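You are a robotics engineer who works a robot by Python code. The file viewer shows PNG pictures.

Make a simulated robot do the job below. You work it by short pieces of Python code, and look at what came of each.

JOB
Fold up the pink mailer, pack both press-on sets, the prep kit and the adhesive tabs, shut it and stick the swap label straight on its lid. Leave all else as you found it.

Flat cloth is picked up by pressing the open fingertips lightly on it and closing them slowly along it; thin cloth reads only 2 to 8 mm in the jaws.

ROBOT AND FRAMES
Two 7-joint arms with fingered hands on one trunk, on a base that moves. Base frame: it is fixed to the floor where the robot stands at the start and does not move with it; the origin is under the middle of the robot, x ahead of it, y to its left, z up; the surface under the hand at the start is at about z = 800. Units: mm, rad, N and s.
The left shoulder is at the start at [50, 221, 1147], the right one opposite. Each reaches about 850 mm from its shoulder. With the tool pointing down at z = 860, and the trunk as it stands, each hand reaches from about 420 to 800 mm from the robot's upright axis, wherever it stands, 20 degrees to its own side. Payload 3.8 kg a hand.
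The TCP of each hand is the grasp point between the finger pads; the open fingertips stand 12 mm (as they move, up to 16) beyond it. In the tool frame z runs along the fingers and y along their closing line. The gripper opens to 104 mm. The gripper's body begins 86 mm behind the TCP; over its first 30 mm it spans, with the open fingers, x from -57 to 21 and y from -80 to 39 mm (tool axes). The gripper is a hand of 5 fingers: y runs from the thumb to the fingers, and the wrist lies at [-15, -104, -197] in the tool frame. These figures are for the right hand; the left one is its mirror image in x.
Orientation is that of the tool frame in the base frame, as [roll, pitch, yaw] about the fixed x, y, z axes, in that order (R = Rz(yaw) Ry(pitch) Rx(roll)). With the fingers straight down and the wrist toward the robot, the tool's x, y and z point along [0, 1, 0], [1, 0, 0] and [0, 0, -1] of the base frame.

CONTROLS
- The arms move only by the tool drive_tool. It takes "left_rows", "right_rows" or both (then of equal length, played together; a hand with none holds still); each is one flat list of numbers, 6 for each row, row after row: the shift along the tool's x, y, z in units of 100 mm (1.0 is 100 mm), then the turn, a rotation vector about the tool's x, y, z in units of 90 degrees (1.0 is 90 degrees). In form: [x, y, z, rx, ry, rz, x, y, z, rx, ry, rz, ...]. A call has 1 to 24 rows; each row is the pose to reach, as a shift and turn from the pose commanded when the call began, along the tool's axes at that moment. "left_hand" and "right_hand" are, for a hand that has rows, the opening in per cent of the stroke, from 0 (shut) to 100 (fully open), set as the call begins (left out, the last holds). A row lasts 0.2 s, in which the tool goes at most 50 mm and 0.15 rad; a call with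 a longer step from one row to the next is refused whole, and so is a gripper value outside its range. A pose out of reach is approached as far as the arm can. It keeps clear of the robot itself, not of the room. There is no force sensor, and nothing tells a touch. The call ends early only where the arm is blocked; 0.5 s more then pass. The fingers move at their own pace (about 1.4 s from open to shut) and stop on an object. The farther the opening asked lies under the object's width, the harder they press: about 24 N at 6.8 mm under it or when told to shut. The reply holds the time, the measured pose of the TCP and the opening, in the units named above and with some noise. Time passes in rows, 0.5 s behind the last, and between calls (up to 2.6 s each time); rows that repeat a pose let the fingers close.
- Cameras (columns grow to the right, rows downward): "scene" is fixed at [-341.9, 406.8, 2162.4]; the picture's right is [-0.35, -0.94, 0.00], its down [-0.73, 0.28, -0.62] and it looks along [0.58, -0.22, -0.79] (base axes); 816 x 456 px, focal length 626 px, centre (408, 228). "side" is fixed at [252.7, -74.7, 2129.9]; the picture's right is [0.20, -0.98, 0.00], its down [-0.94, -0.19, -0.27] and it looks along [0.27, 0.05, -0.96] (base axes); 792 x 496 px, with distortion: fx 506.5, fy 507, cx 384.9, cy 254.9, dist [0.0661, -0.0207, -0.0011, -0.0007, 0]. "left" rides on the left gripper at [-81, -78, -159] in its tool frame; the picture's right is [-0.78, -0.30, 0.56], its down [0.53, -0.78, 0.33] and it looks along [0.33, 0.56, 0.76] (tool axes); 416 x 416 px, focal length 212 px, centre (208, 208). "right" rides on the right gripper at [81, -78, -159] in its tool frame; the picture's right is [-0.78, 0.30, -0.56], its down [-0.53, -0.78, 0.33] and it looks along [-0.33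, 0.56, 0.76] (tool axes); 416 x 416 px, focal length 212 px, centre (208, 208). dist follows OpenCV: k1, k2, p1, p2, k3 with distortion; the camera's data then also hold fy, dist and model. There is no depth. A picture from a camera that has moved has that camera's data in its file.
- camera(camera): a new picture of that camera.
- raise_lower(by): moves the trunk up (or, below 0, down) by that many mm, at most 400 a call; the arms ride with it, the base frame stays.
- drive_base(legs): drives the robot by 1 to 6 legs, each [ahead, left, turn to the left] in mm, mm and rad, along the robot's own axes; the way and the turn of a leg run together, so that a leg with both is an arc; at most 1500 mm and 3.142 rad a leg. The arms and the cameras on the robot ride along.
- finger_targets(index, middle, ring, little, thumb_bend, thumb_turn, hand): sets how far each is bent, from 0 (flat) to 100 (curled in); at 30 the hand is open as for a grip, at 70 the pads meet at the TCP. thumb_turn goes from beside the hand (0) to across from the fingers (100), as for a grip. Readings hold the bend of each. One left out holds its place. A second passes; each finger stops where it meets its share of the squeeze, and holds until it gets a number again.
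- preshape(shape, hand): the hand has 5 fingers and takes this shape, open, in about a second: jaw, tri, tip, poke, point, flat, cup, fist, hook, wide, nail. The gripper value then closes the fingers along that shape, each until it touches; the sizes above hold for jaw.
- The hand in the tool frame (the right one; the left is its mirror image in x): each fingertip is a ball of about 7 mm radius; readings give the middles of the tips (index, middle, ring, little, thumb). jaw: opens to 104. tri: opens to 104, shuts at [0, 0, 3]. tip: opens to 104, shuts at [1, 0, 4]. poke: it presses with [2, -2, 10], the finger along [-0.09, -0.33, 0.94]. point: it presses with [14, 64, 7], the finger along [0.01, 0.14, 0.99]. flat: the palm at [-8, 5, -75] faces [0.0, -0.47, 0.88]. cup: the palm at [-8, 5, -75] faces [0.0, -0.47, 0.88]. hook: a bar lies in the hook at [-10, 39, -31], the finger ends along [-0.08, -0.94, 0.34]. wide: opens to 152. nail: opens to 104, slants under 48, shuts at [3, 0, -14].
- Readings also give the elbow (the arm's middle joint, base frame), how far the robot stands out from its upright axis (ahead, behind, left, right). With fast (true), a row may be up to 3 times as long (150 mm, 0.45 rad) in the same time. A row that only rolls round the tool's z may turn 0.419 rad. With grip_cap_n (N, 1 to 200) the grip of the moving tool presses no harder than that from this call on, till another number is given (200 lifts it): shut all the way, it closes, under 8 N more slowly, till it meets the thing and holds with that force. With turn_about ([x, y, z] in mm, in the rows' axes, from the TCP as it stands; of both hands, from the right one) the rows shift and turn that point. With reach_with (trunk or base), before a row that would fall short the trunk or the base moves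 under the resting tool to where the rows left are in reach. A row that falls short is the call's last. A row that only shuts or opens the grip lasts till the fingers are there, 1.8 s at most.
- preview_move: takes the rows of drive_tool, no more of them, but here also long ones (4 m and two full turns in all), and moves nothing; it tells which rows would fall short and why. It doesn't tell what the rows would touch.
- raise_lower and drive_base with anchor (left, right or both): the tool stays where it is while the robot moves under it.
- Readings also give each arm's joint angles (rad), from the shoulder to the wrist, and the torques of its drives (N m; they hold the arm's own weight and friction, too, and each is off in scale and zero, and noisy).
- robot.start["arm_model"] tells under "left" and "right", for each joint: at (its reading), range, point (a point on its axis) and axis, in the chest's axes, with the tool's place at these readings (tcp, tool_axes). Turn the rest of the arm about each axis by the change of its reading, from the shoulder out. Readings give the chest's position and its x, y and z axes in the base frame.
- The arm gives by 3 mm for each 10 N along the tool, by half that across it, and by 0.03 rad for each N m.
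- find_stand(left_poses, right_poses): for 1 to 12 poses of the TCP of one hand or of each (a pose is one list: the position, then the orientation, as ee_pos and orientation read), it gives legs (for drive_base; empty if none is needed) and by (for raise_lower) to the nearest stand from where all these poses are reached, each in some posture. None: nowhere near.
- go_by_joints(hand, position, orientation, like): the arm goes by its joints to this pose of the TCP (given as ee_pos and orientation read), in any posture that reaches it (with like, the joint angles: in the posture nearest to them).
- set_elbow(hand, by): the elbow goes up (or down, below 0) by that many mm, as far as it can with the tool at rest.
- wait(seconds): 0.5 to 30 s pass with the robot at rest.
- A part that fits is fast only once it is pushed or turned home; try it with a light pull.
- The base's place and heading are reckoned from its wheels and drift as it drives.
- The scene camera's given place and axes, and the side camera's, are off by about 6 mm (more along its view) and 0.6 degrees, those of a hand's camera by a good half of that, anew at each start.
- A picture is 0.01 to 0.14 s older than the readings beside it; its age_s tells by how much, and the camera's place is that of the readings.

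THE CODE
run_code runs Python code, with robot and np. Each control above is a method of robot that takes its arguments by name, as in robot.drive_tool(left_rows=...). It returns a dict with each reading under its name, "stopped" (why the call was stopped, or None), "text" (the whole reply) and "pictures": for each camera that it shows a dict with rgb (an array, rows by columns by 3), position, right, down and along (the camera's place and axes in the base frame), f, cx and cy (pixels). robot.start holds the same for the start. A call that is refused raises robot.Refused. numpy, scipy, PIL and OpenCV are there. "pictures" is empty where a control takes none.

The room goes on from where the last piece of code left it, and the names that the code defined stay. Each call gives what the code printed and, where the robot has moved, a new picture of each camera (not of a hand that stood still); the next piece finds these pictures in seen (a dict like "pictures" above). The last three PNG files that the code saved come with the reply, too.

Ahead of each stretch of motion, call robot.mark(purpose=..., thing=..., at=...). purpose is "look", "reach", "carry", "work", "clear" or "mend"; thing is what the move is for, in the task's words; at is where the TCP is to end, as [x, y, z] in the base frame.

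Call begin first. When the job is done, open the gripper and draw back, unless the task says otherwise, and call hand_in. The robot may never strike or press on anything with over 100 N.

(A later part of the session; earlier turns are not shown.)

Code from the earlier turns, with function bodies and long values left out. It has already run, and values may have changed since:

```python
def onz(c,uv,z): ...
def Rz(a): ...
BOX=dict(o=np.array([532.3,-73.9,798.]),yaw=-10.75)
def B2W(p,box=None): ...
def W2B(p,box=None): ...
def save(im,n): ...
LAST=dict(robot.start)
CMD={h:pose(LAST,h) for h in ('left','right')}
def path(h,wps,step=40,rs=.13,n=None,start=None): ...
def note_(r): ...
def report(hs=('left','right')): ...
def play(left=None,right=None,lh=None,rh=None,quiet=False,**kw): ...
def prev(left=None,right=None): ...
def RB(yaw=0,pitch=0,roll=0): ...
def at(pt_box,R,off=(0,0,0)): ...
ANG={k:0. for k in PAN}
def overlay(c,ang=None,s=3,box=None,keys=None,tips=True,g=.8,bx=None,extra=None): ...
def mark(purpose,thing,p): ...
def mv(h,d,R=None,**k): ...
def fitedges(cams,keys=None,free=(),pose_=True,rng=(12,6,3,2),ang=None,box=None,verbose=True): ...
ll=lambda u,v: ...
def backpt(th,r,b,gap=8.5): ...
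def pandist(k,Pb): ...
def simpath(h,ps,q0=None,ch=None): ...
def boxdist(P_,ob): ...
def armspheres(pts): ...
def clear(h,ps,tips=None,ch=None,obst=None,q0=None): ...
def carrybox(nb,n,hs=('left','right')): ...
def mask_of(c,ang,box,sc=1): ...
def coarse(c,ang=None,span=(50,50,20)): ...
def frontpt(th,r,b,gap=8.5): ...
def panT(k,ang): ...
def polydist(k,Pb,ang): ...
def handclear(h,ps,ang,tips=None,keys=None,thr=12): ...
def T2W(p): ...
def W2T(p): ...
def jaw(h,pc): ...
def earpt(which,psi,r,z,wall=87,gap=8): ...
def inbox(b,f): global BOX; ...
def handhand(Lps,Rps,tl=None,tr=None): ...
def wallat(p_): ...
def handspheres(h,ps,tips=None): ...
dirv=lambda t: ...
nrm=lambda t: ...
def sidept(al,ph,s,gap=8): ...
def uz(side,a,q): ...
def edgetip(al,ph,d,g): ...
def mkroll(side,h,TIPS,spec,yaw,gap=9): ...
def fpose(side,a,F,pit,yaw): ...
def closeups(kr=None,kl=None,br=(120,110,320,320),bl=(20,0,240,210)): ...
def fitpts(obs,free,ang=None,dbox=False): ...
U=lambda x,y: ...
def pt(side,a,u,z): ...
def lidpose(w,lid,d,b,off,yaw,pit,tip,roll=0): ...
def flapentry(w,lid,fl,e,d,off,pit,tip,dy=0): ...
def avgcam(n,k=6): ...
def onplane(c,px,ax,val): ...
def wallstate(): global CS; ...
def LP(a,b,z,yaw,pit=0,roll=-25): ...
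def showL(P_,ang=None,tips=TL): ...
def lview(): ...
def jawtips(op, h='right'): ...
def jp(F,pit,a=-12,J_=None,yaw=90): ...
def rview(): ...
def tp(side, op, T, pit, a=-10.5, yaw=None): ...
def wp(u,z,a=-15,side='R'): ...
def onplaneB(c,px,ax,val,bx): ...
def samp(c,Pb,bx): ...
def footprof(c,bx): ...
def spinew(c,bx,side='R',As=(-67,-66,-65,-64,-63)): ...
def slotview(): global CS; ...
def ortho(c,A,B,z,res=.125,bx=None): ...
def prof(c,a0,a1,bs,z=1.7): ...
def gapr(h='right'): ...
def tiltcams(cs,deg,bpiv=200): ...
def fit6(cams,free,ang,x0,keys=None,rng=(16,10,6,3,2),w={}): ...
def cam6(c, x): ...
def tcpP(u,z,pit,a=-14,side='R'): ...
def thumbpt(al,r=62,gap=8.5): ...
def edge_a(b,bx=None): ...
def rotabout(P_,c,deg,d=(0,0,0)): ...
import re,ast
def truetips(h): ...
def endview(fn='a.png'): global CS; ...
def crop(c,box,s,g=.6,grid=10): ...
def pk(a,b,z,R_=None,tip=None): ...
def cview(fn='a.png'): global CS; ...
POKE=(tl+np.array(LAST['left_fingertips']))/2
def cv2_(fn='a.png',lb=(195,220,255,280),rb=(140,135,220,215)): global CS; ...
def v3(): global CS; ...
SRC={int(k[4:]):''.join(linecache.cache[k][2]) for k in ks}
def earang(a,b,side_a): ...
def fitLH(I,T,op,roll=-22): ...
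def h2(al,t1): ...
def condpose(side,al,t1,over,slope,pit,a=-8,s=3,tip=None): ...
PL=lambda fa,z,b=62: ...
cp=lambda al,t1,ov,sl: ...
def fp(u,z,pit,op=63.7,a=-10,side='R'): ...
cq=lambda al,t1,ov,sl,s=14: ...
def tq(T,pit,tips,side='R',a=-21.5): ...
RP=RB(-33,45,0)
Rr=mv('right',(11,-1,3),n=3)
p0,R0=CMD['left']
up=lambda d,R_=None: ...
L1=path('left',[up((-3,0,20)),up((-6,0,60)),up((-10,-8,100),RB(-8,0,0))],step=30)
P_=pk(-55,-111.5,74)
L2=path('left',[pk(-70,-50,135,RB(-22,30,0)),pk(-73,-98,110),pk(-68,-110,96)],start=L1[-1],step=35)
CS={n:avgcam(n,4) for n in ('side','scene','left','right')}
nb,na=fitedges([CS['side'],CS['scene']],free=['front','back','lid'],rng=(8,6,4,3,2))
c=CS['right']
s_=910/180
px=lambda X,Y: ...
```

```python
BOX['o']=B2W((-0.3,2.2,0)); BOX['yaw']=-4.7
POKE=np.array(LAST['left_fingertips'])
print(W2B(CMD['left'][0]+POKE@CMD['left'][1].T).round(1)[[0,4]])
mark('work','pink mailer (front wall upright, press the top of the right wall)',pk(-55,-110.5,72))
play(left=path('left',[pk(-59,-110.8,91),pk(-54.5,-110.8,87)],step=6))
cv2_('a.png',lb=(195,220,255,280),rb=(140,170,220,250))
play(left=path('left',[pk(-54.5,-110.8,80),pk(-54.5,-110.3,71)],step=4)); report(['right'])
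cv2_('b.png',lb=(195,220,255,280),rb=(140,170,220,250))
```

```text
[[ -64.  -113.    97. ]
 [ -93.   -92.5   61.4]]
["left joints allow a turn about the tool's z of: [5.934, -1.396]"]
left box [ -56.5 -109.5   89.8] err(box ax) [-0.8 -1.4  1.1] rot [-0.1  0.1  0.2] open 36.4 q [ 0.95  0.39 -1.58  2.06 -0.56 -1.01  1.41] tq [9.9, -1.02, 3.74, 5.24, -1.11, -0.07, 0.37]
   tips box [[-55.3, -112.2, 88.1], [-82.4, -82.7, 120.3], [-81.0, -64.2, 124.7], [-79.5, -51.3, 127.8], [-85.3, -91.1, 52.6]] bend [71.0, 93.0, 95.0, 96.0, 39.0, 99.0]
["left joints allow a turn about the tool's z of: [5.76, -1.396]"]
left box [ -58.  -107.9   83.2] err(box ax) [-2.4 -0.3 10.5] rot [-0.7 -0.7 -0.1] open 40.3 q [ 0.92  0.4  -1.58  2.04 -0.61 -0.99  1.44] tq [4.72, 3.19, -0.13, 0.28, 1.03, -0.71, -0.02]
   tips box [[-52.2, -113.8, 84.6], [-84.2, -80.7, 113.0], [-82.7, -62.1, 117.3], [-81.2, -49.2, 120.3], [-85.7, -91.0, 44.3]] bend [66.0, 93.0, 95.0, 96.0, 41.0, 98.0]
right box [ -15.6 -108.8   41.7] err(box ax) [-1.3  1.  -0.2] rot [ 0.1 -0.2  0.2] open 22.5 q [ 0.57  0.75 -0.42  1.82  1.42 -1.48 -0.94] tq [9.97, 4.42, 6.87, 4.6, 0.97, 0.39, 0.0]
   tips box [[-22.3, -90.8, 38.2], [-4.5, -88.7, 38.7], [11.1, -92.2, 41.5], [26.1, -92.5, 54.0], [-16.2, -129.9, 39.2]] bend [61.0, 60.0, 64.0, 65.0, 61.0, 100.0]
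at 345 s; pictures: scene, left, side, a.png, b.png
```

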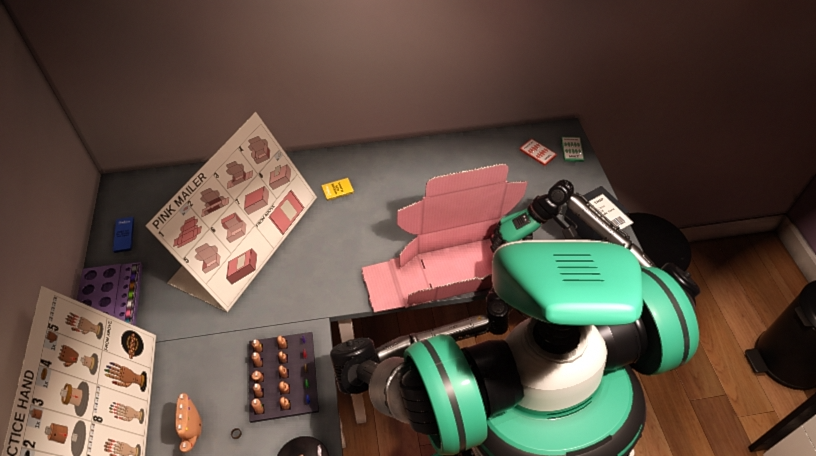

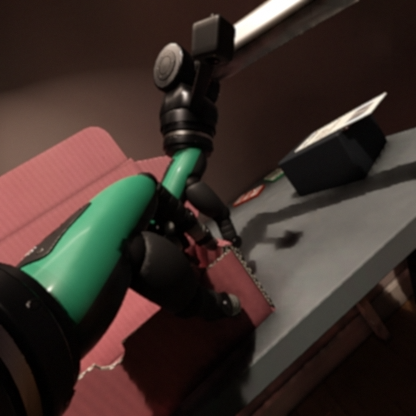

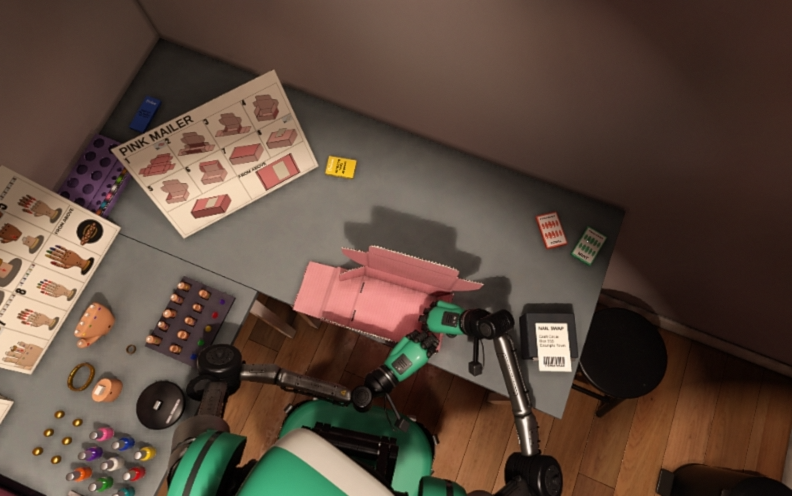

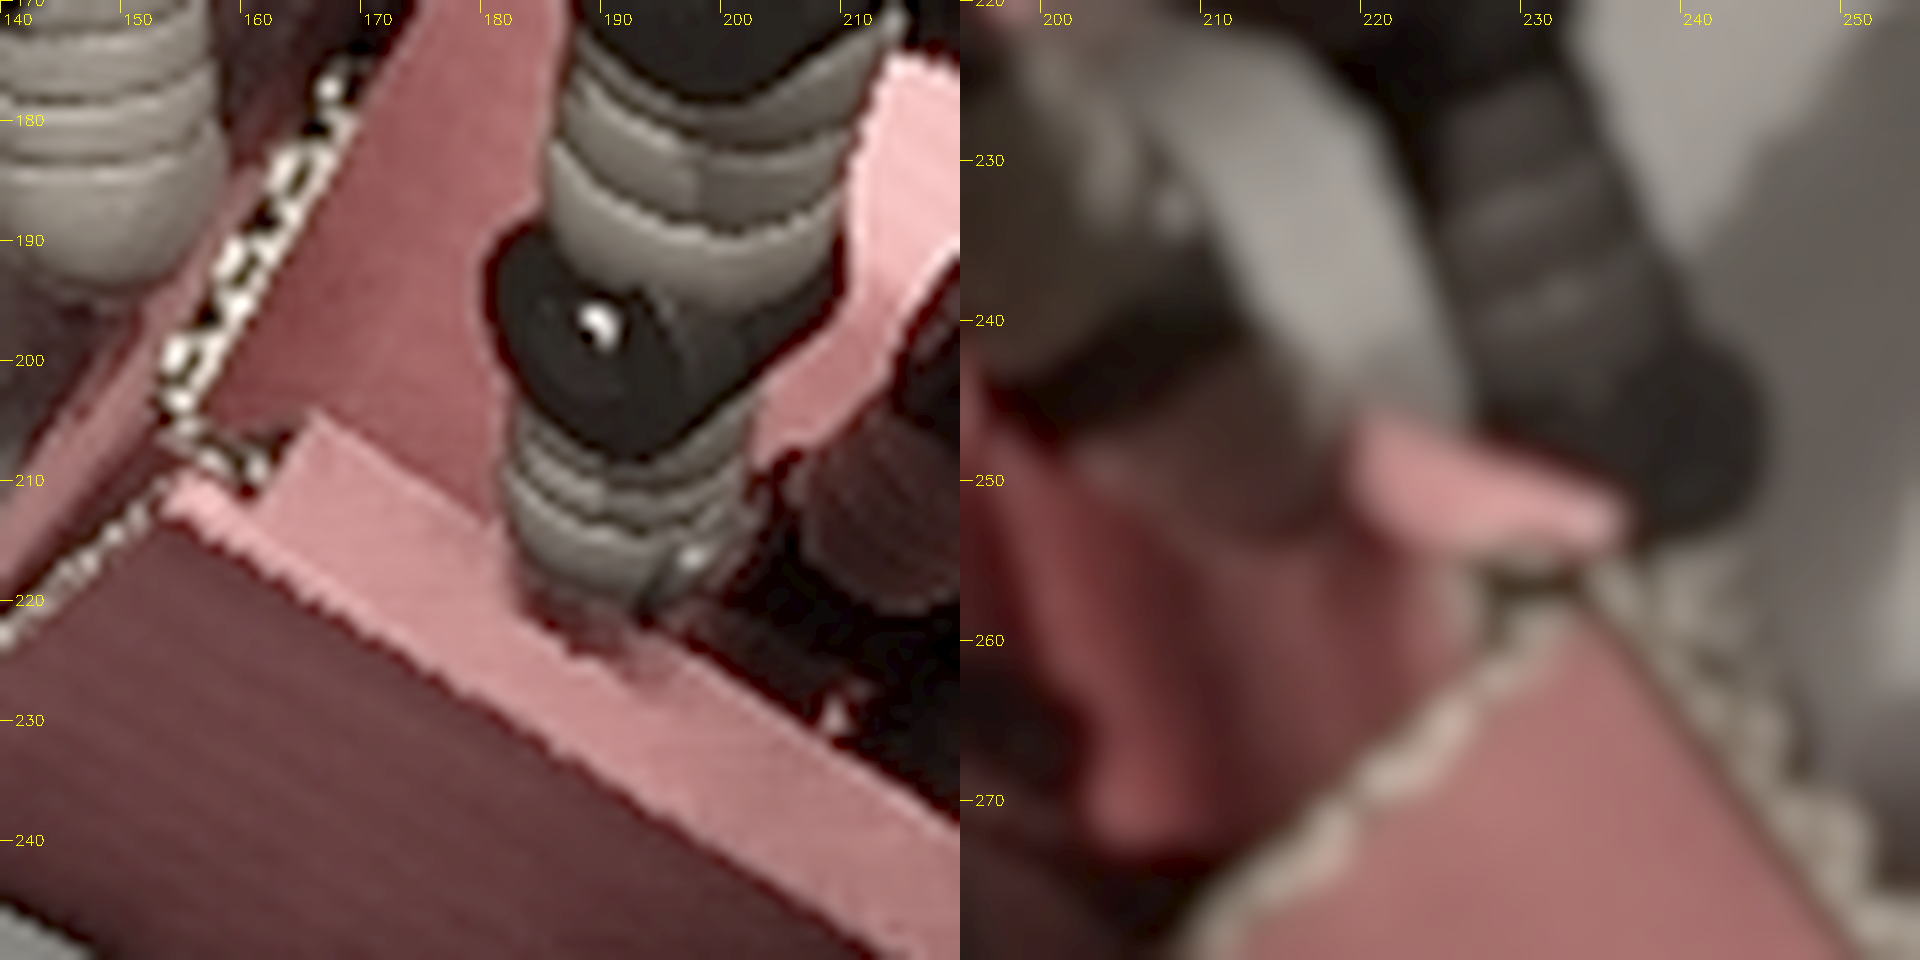

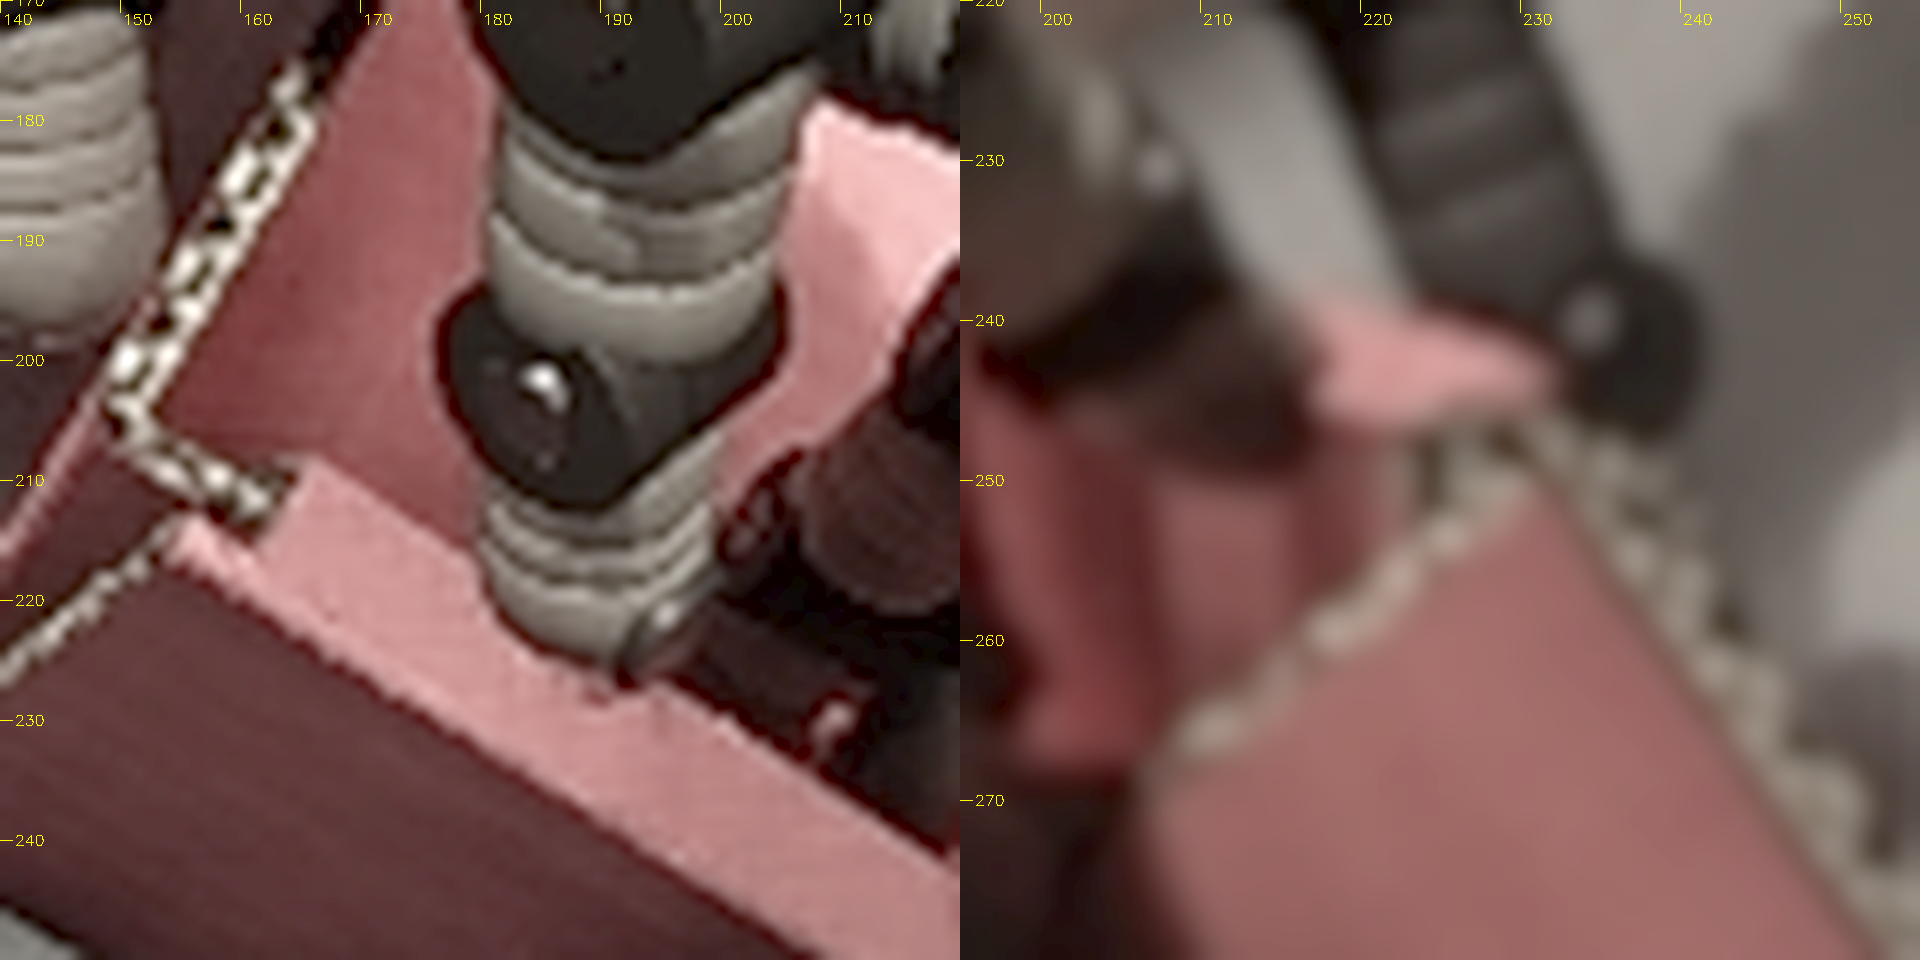

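```python
CS={n:avgcam(n,12) for n in ('side','scene')}; CS.update({n:avgcam(n,4) for n in ('left','right')})
nb,na=fitedges([CS['side'],CS['scene']],free=['front','back','lid','beL','feL','flR','flL','tuck'],rng=(8,6,4,3,2))
r=note_(robot.wait(seconds=0.5)) if False else None
A1={**na,'outR':88,'spR':65,'inR':95}
save(np.hstack([crop(CS['side'],(415,270,475,330),15,g=.7),overlay(CS['side'],A1,s=15,box=(415,270,475,330),bx=nb,g=.7,tips=False)]),'a.png')
save(np.hstack([crop(CS['side'],(325,235,385,295),15,g=.7),overlay(CS['side'],A1,s=15,box=(325,235,385,295),bx=nb,g=.7,tips=False)]),'b.png')
save(np.hstack([crop(CS['right'],(140,170,220,250),11),crop(CS['left'],(195,215,255,275),880/60)]),'c.png')
```

```text
fit [476.5 -63.2 798. ] -6.44 {'front': np.float64(83.1), 'back': np.float64(84.8), 'lid': np.float64(5.5), 'beL': np.float64(34.3), 'feL': np.float64(-4.1), 'flR': np.float64(-12.4), 'flL': np.float64(1.9), 'tuck': np.float64(0.6)} n [149, 181] med 0.3
at 345 s; pictures: a.png, b.png, c.png
```

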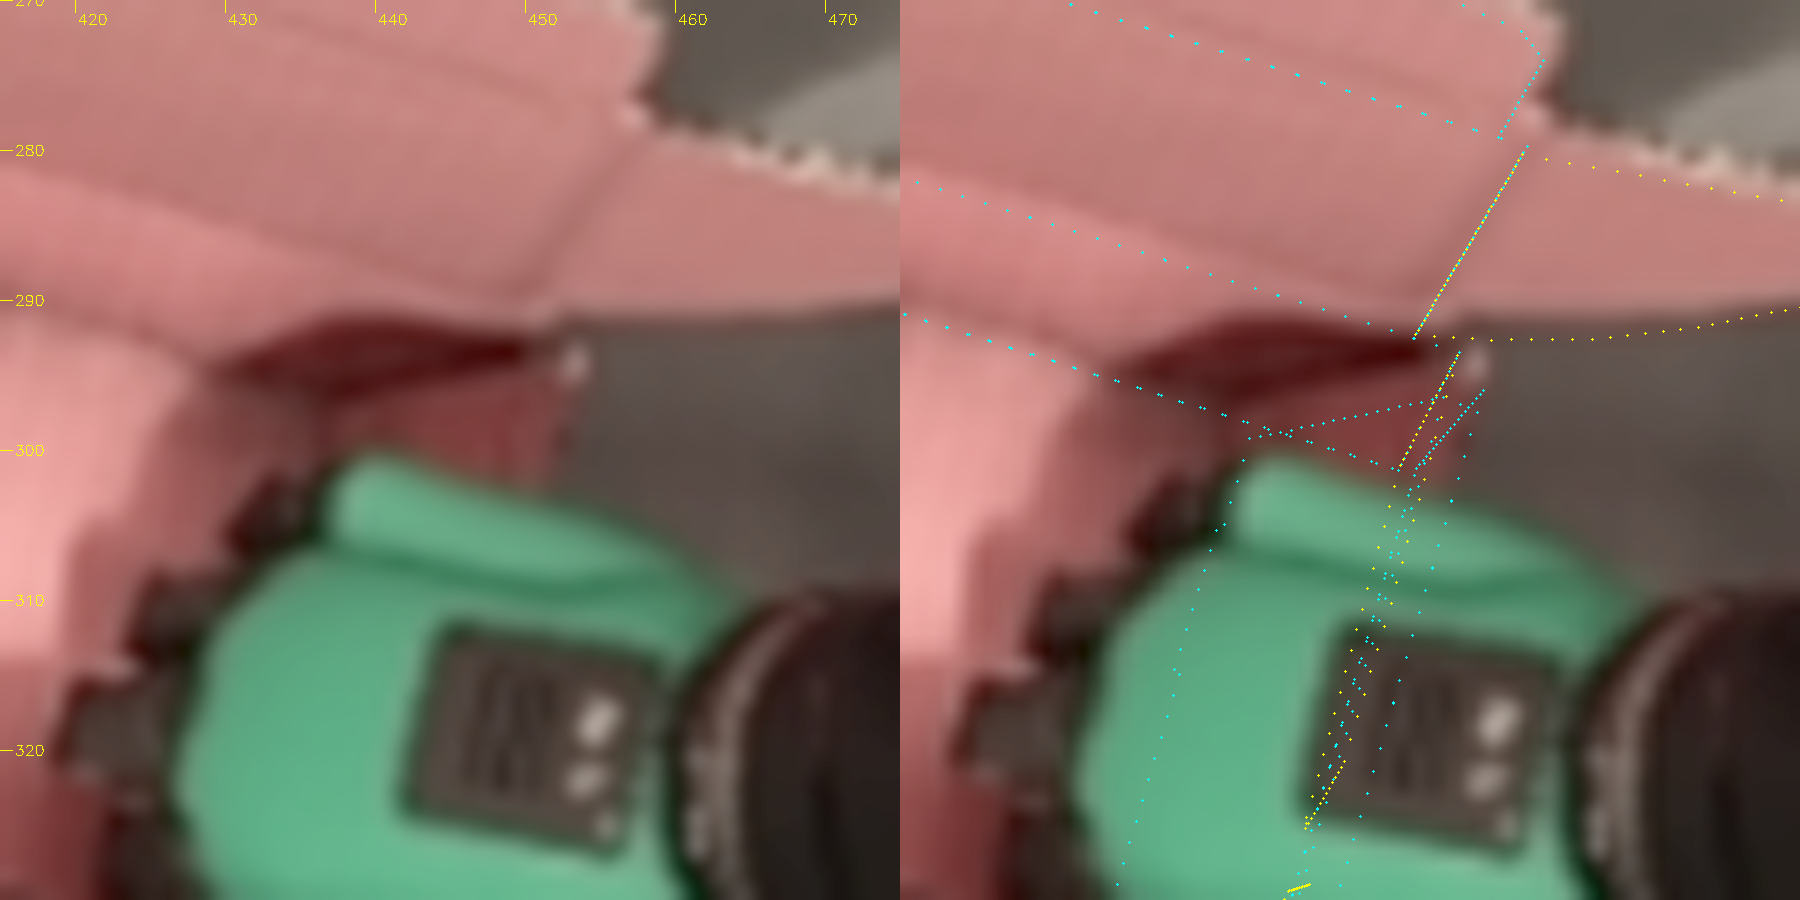

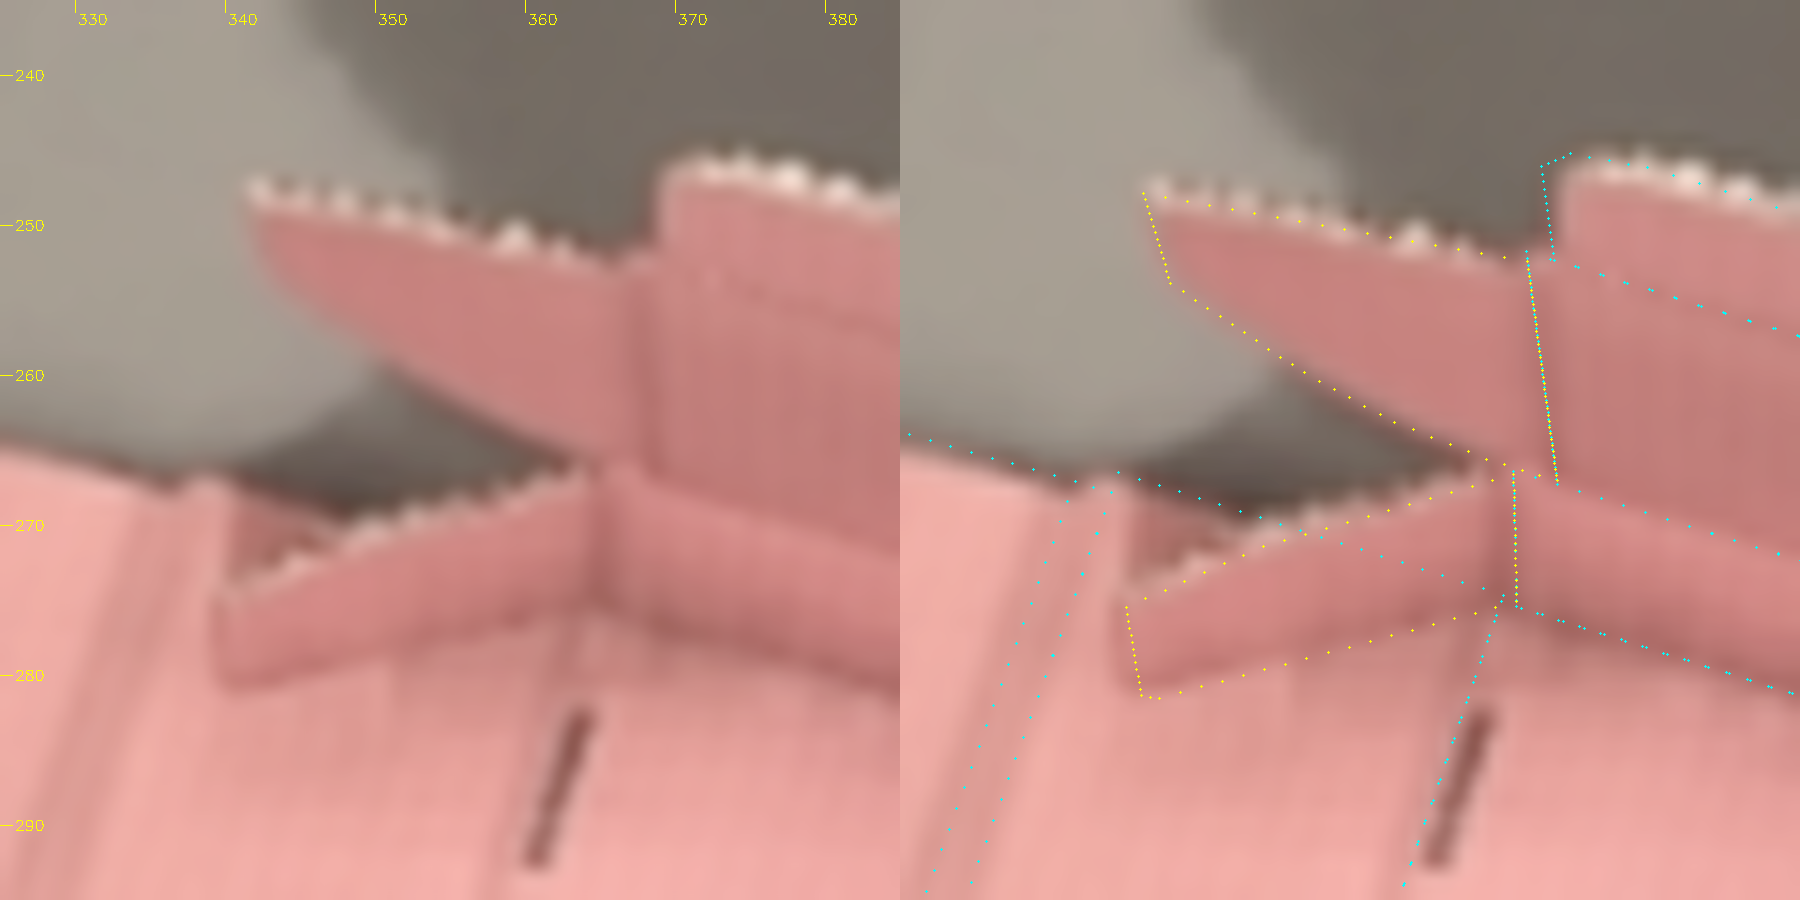

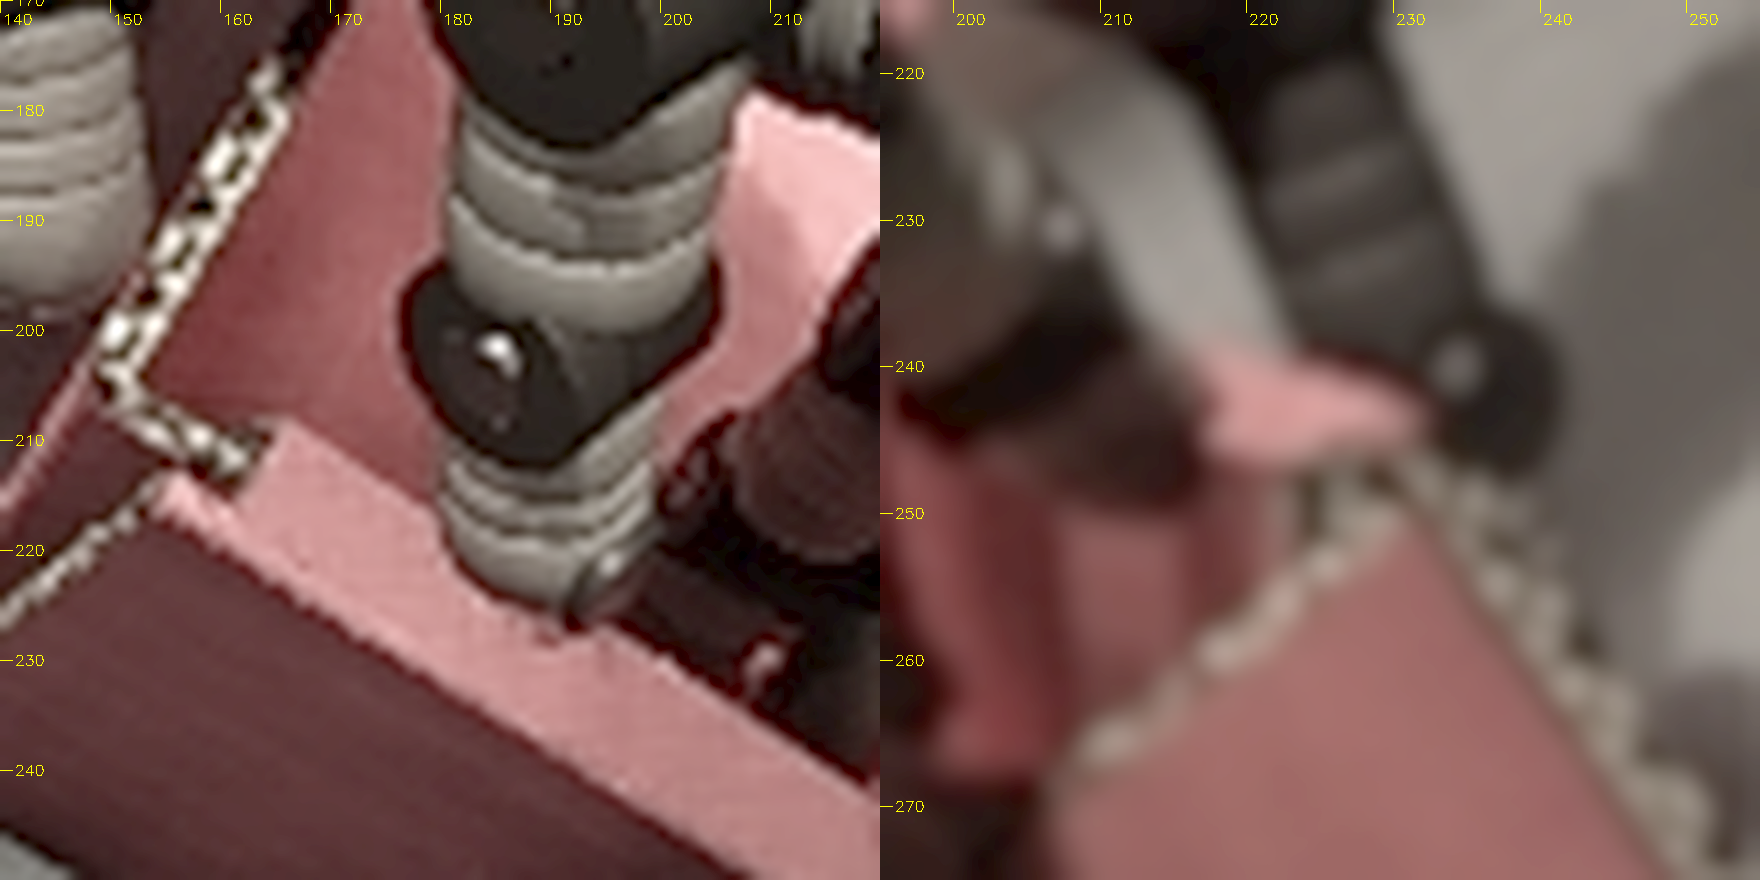

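```python
for n,s in SRC.items():
    if 'fitLH' in s: print('#####',n); print(s[:1800])
print([ (n,re.findall(r"mark\('(\w+)','([^']*)'",s)) for n,s in SRC.items() if n>=120 and 'mark(' in s])
```

```text
[(120, [('work', 'right inner wall of the mailer')]), (126, [('work', 'right inner wall of the mailer')]), (129, [('reach', 'left ears of the mailer, to draw front and back walls upright')]), (130, [('work', 'left ears of the mailer, to draw front and back walls upright')]), (132, [('mend', 'right inner wall: ease off so the back wall can come upright'), ('work', 'front and back walls, drawn upright by the left ears')]), (135, [('mend', 'right inner wall: take a new hold for the roll')]), (137, [('reach', 'right inner wall of the mailer')]), (138, [('work', 'right inner wall of the mailer')]), (139, [('work', 'right inner wall of the mailer')]), (142, [('clear', 'right side wall of the mailer')]), (144, [('work', 'right inner wall: press its tabs into the slots')]), (146, [('clear', 'right side wall of the mailer')]), (149, [('work', 'right inner wall: press its tabs into the slots')]), (152, [('clear', 'right side wall of the mailer')]), (154, [('work', 'right inner wall: press its tabs into the slots')]), (155, [('mend', 'right inner wall: take the pinch higher')]), (158, [('mend', 'mailer: set its right end down')]), (159, [('mend', 'right inner wall: take the pinch higher')]), (162, [('work', 'right side wall of the mailer')]), (169, [('mend', 'pink mailer (right end back onto the table)')]), (170, [('work', 'right inner wall of the mailer')]), (173, [('reach', 'top of the right wall of the mailer')]), (177, [('work', 'top of the right wall of the mailer (press the tabs into the slots)')]), (185, [('work', 'front wall of the mailer (push upright)')]), (187, [('work',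 'right inner wall of the mailer (into its slots)')]), (188, [('work', 'top of the right wall of the mailer (press the tabs into the slots)')]), (192, [('clear', 'top of the right wall of the mailer')]), (194, [('mend', 'right inner wall of the mailer')]), (197, [('work', 'front wall and top of the right wall of the mailer')]), (201, [('work', 'right inner wall of the mailer (into its slots)')]), (206, [('clear', 'right wall of the mailer')])]
at 345 s; pictures: none, as the robot has not moved
```

```python
TW=np.array([[-6,82.7,-13.8],[11,83,-14],[28,83.5,-17],[46.2,78.4,-38.2],[0,-84.5,-17]])
ANG.update(front=85,back=85,lid=6,beL=35,feL=0,flR=-10,flL=1,outR=89,spR=65,inR=95)
for roll in (-22,-30):
  for I in ((71,128,60),(73,125,58)):
    P_,x,f=fitLH(np.array(I),np.array((-83,108,62)),141,roll); print(roll,I,x,f,handclear('left',P_,{**ANG,'front':90,'back':90,'beL':42},jawtips(141,'left'),thr=10),handclear('left',P_,ANG,TW,thr=10))
PH,x,f=fitLH(np.array((72,127,59)),np.array((-83,108,62)),141,-26)
sh=lambda P_,d,R_=None:(P_[0]+Rz(BOX['yaw'])@np.array(d,float),P_[1] if R_ is None else R_)
L1=path('left',[sh(CMD['left'],(-1,0,16))+(8,),sh(CMD['left'],(-18,12,45)),at((-75,0,140),RB(-15,22,-5)),at((-60,110,150),RB(0,5,-15))],step=40)
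L2=path('left',[sh(PH,(-22,75,60)),sh(PH,(-4,72,8)),sh(PH,(-2,25,0)),PH+(12,)],step=35,start=L1[-1])
for P_ in L1: print('L1',W2B(P_[0]).round(0),handclear('left',P_,ANG,POKE,thr=10))
for P_ in L2: print('L2',W2B(P_[0]).round(0),handclear('left',P_,ANG,TW,thr=10))
o=clear('left',L1+L2,tips=TW); _=prev(L1+L2)
```

```text
-22 (71, 128, 60) [ -5.5 116.9  50.2  10.1  -1.3] [ 0.9  0.1 -0.  -0.9 -0.1  0. ] {'front': (-3.0, 39), 'back': (3.8, 18), 'feL': (-0.8, 39), 'beL': (-6.7, 19), 'flL': (4.6, 19)} {'front': (0.5, 38), 'back': (6.2, 18), 'feL': (2.4, 38), 'beL': (-4.6, 24), 'flL': (6.8, 19)}
-22 (73, 125, 58) [ -4.7 115.4  49.2   9.2  -2.1] [ 0.1  0.  -0.  -0.1 -0.   0. ] {'front': (-2.6, 39), 'back': (0.6, 18), 'feL': (-0.6, 39), 'beL': (-8.7, 19), 'flL': (3.9, 19)} {'front': (-0.4, 38), 'back': (2.8, 18), 'feL': (1.5, 38), 'beL': (-5.0, 19), 'flL': (5.8, 19)}
-30 (71, 128, 60) [ -5.3 115.4  50.4  10.4  -1.8] [ 0.9  0.1 -0.  -0.9 -0.1  0. ] {'front': (-3.7, 39), 'back': (3.8, 18), 'feL': (-1.8, 39), 'beL': (-6.8, 19), 'flL': (5.6, 19)} {'front': (0.6, 38), 'back': (6.7, 18), 'feL': (2.1, 38), 'beL': (-5.1, 19), 'flL': (7.8, 19)}
-30 (73, 125, 58) [ -4.5 113.9  49.4   9.6  -2.6] [ 0.1  0.  -0.  -0.1 -0.   0. ] {'front': (-3.4, 39), 'back': (0.6, 18), 'feL': (-1.6, 39), 'beL': (-8.8, 19), 'flL': (4.9, 19)} {'front': (-0.3, 38), 'back': (3.3, 18), 'feL': (1.2, 38), 'beL': (-6.2, 19), 'flL': (6.8, 19)}
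L1 [ -56. -108.   81.] {'front': (-3.0, 38), 'feR': (-0.6, 18), 'outR': (1.5, 18), 'spR': (-5.5, 18), 'inR': (-5.5, 18)}
L1 [ -57. -108.   88.] {'front': (-3.2, 38), 'feR': (6.1, 18), 'outR': (6.6, 18), 'spR': (0.8, 18), 'inR': (0.8, 18)}
L1 [-74. -94. 118.] {}
L1 [-74. -70. 124.] {}
L1 [-74. -46. 129.] {}
L1 [-75. -21. 135.] {}
L1 [-74.   4. 140.] {}
L1 [-70.  40. 144.] {}
L1 [-65.  75. 147.] {}
L1 [-60. 110. 150.] {}
L2 [-48. 139. 136.] {}
L2 [-37. 167. 122.] {}
L2 [-25. 190. 104.] {}
L2 [-14. 188.  72.] {}
L2 [ -8. 169.  55.] {'feL': (3.9, 38)}
L2 [ -7. 139.  50.] {'feL': (1.9, 38), 'beL': (0.3, 19)}
L2 [ -6. 127.  50.] {'front': (2.6, 38), 'feL': (1.0, 38), 'beL': (-4.8, 19)}
L2 [ -5. 116.  50.] {'front': (0.1, 38), 'back': (5.2, 18), 'feL': (1.8, 38), 'beL': (-5.3, 19), 'flL': (6.9, 19)}
left n 18 ikerr 0.0 q [ 0.76  0.81 -0.93  2.12  0.56 -1.13  1.34] elbow [189. 417. 978.] min elbow z 950 {('table', 'hand'): (32, 0, 38)}
every row is in reach
at 345 s; pictures: scene, side
```

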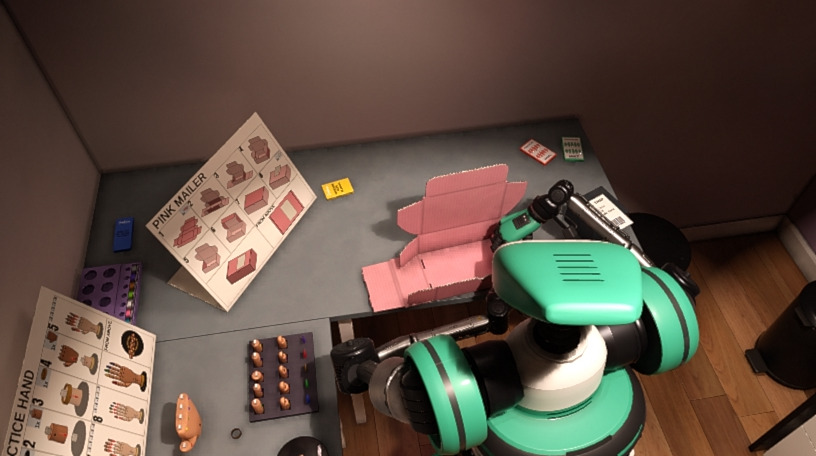

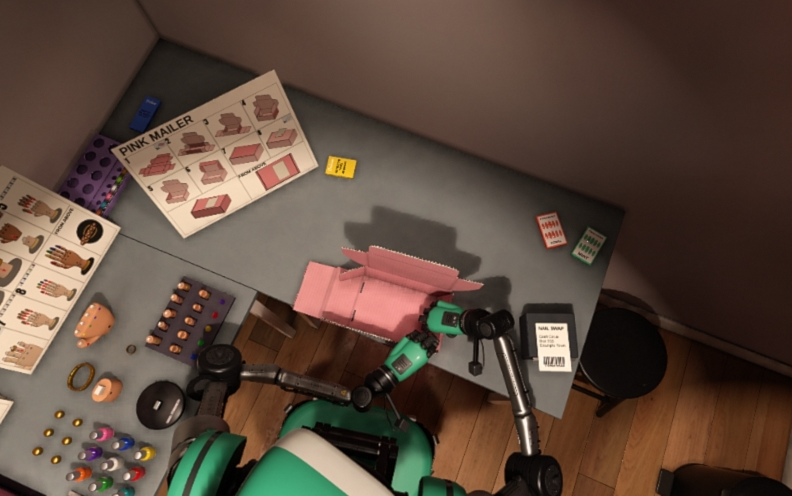

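```python
mark('mend','pink mailer (draw the front and back walls upright)',PH)
play(left=L1,quiet=True)
note_(robot.preshape(shape='wide',hand='left'))
play(left=L2[:4]+[sh(PH,(-4,62,5))]); report(['right'])
CS={n:avgcam(n,4) for n in ('side','scene','left','right')}
nb,na=fitedges([CS['side'],CS['scene'],CS['left']],free=['front','back','lid','beL','feL','flR','flL'],rng=(8,6,4,3,2))
print('right wall centre',W2B(B2W((0,-118.5,0),nb)).round(1),'left',W2B(B2W((0,118.5,0),nb)).round(1))
save(np.hstack([overlay(CS['left'],na,s=2.2,bx=nb,g=.7),overlay(CS['right'],na,s=915/180,box=(80,90,260,270),g=.55,keys=['outR','spR','inR','front','feR'],bx=nb)[:915]]),'a.png')
```

```text
["left joints allow a turn about the tool's z of: [4.189, -1.571]"]
["left joints allow a turn about the tool's z of: [0.698, -2.094]"]
left box [ -7.1 176.   57.4] err(box ax) [ 1.9 -1.7  2.6] rot [-0.1 -0.  -0.1] open 151.9 q [ 0.73  1.02 -0.87  2.16  0.71 -1.    1.27] tq [10.19, 4.6, 4.47, 4.11, -0.61, 0.45, 0.3]
   tips box [[74.5, 190.0, 70.4], [71.9, 204.6, 62.4], [70.6, 221.2, 58.2], [60.8, 245.6, 68.9], [-90.3, 169.8, 73.3]] bend [14.0, 16.0, 12.0, 0.0, 0.0, 100.0]
right box [ -13.8 -109.8   41.8] err(box ax) [ 0.4 -0.1 -0.1] rot [ 0.1 -0.1  0.2] open 22.5 q [ 0.58  0.75 -0.42  1.82  1.42 -1.48 -0.94] tq [9.79, 4.67, 7.0, 3.84, 0.62, 0.42, -0.13]
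   tips box [[-20.5, -91.8, 38.3], [-2.8, -89.7, 38.8], [12.9, -93.3, 41.6], [28.0, -93.5, 54.0], [-12.7, -130.8, 38.4]] bend [61.0, 60.0, 64.0, 65.0, 61.0, 100.0]
fit [477.9 -61.6 798. ] -4.61 {'front': np.float64(85.8), 'back': np.float64(84.7), 'lid': np.float64(6.2), 'beL': np.float64(34.0), 'feL': np.float64(4.2), 'flR': np.float64(-6.8), 'flL': np.float64(-2.3)} n [148, 159, 74] med 0.29
right wall centre [   1.8 -119.9    0. ] left [  1.4 117.1   0. ]
at 350 s; pictures: scene, left, side, a.png
```

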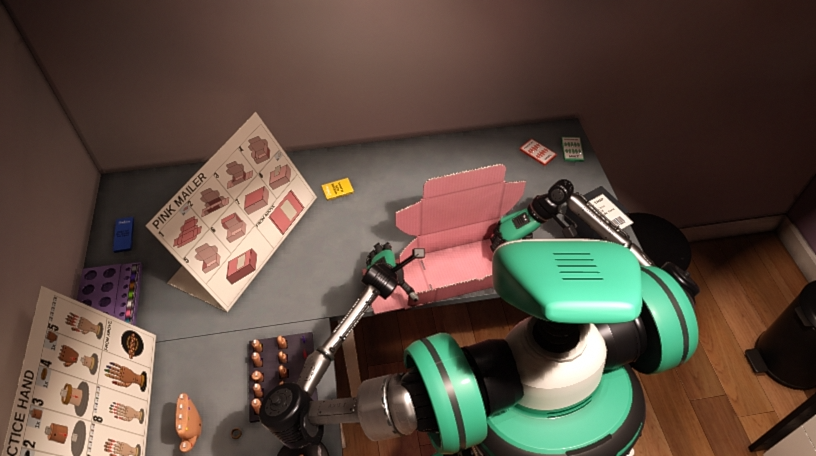

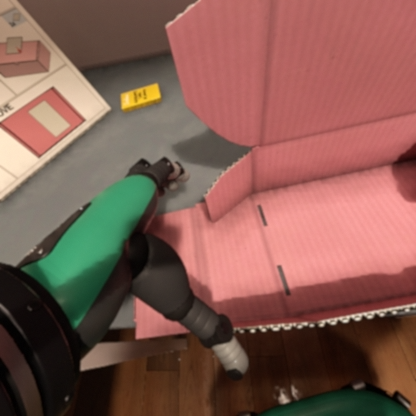

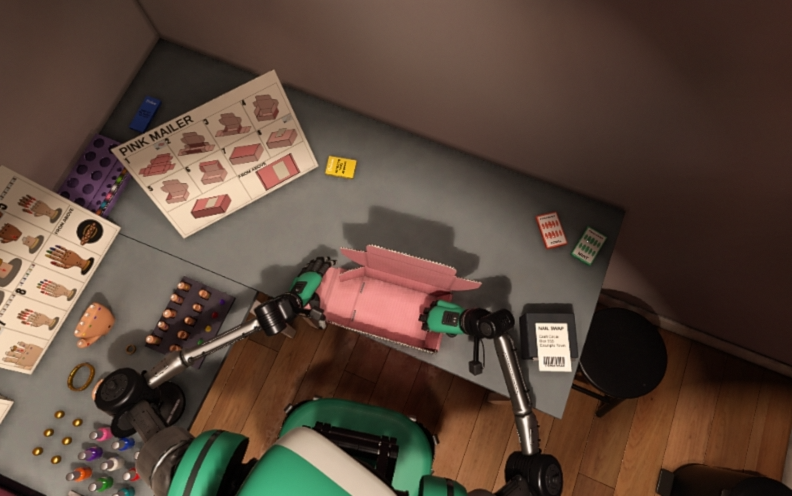

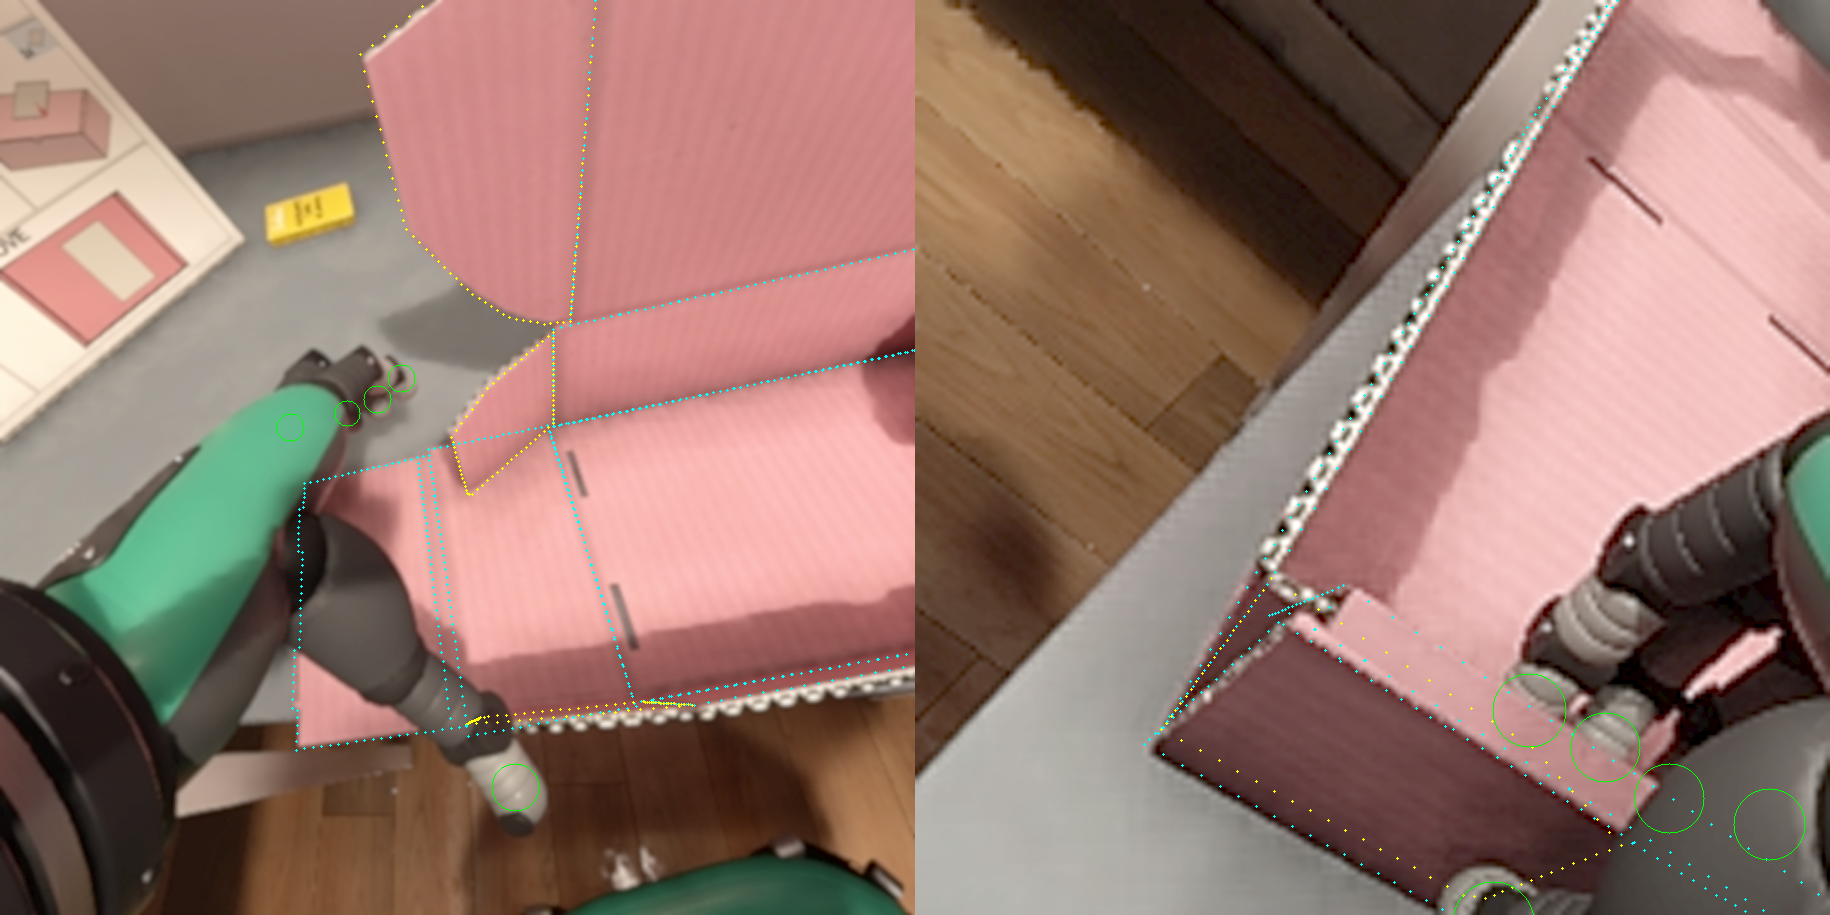

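```python
BOX.update(nb); ANG.update(na)
PH,x,f=fitLH(np.array((71,128,58)),np.array((-83,108,60)),141,-26)
play(left=path('left',[sh(PH,(-1,22,0)),PH+(11,)],step=22),quiet=True)
play(left=[CMD['left']]*3,right=path('right',[tp('R',46,(-10.5,42),6,a=-4)],n=3),lh=92,rh=30)
CS={n:avgcam(n,4) for n in ('side','scene','left','right')}
nb,na=fitedges([CS['side'],CS['scene'],CS['left']],free=['front','back','lid','beL','feL','flR','flL'],rng=(8,6,4,3,2),ang={**ANG,'back':88,'front':89,'beL':42})
print('right wall centre',W2B(B2W((0,-118.5,0),nb)).round(1),'left',W2B(B2W((0,118.5,0),nb)).round(1))
save(np.hstack([overlay(CS['left'],na,s=2.2,bx=nb,g=.7),overlay(CS['right'],na,s=915/180,box=(80,90,260,270),g=.55,keys=['outR','front','feR'],bx=nb)[:915]]),'a.png')
```

```text
["left joints allow a turn about the tool's z of: [0.698, -1.92]"]
["left joints allow a turn about the tool's z of: [0.698, -1.92]", "right joints allow a turn about the tool's z of: [2.269, -2.443]"]
left box [ -7.3 117.1  53.8] err(box ax) [-1.8  0.9  5.5] rot [-0.1  0.7  0.1] open 149.5 q [ 0.76  0.81 -0.93  2.13  0.57 -1.15  1.35] tq [7.72, 2.96, 1.26, 3.67, -0.46, 0.29, 0.1]
   tips box [[72.0, 131.1, 66.2], [68.6, 145.2, 55.3], [63.3, 157.6, 48.3], [55.2, 182.2, 59.6], [-88.1, 110.0, 69.6]] bend [16.0, 19.0, 19.0, 8.0, 0.0, 100.0]
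right box [-15.2 -99.6  48.2] err(box ax) [-0.2 -1.  -0.5] rot [-0.1  0.   0.1] open 46.0 q [ 0.55  0.73 -0.39  1.81  1.48 -1.45 -0.97] tq [10.23, 4.5, 6.9, 4.27, 0.84, 0.5, -0.12]
   tips box [[-21.2, -69.3, 46.9], [-4.5, -69.5, 47.0], [10.9, -69.0, 51.7], [27.0, -69.5, 64.0], [-15.8, -131.2, 40.9]] bend [52.0, 52.0, 53.0, 53.0, 51.0, 100.0]
fit [480.1 -63.7 798. ] -4.64 {'front': np.float64(88.7), 'back': np.float64(85.1), 'lid': np.float64(7.3), 'beL': np.float64(45.5), 'feL': np.float64(2.2), 'flR': np.float64(-6.7), 'flL': np.float64(-0.9)} n [191, 188, 85] med 0.27
right wall centre [   2.3 -120.4    0. ] left [  2.4 116.6   0. ]
at 353 s; pictures: scene, right, left, side, a.png
```

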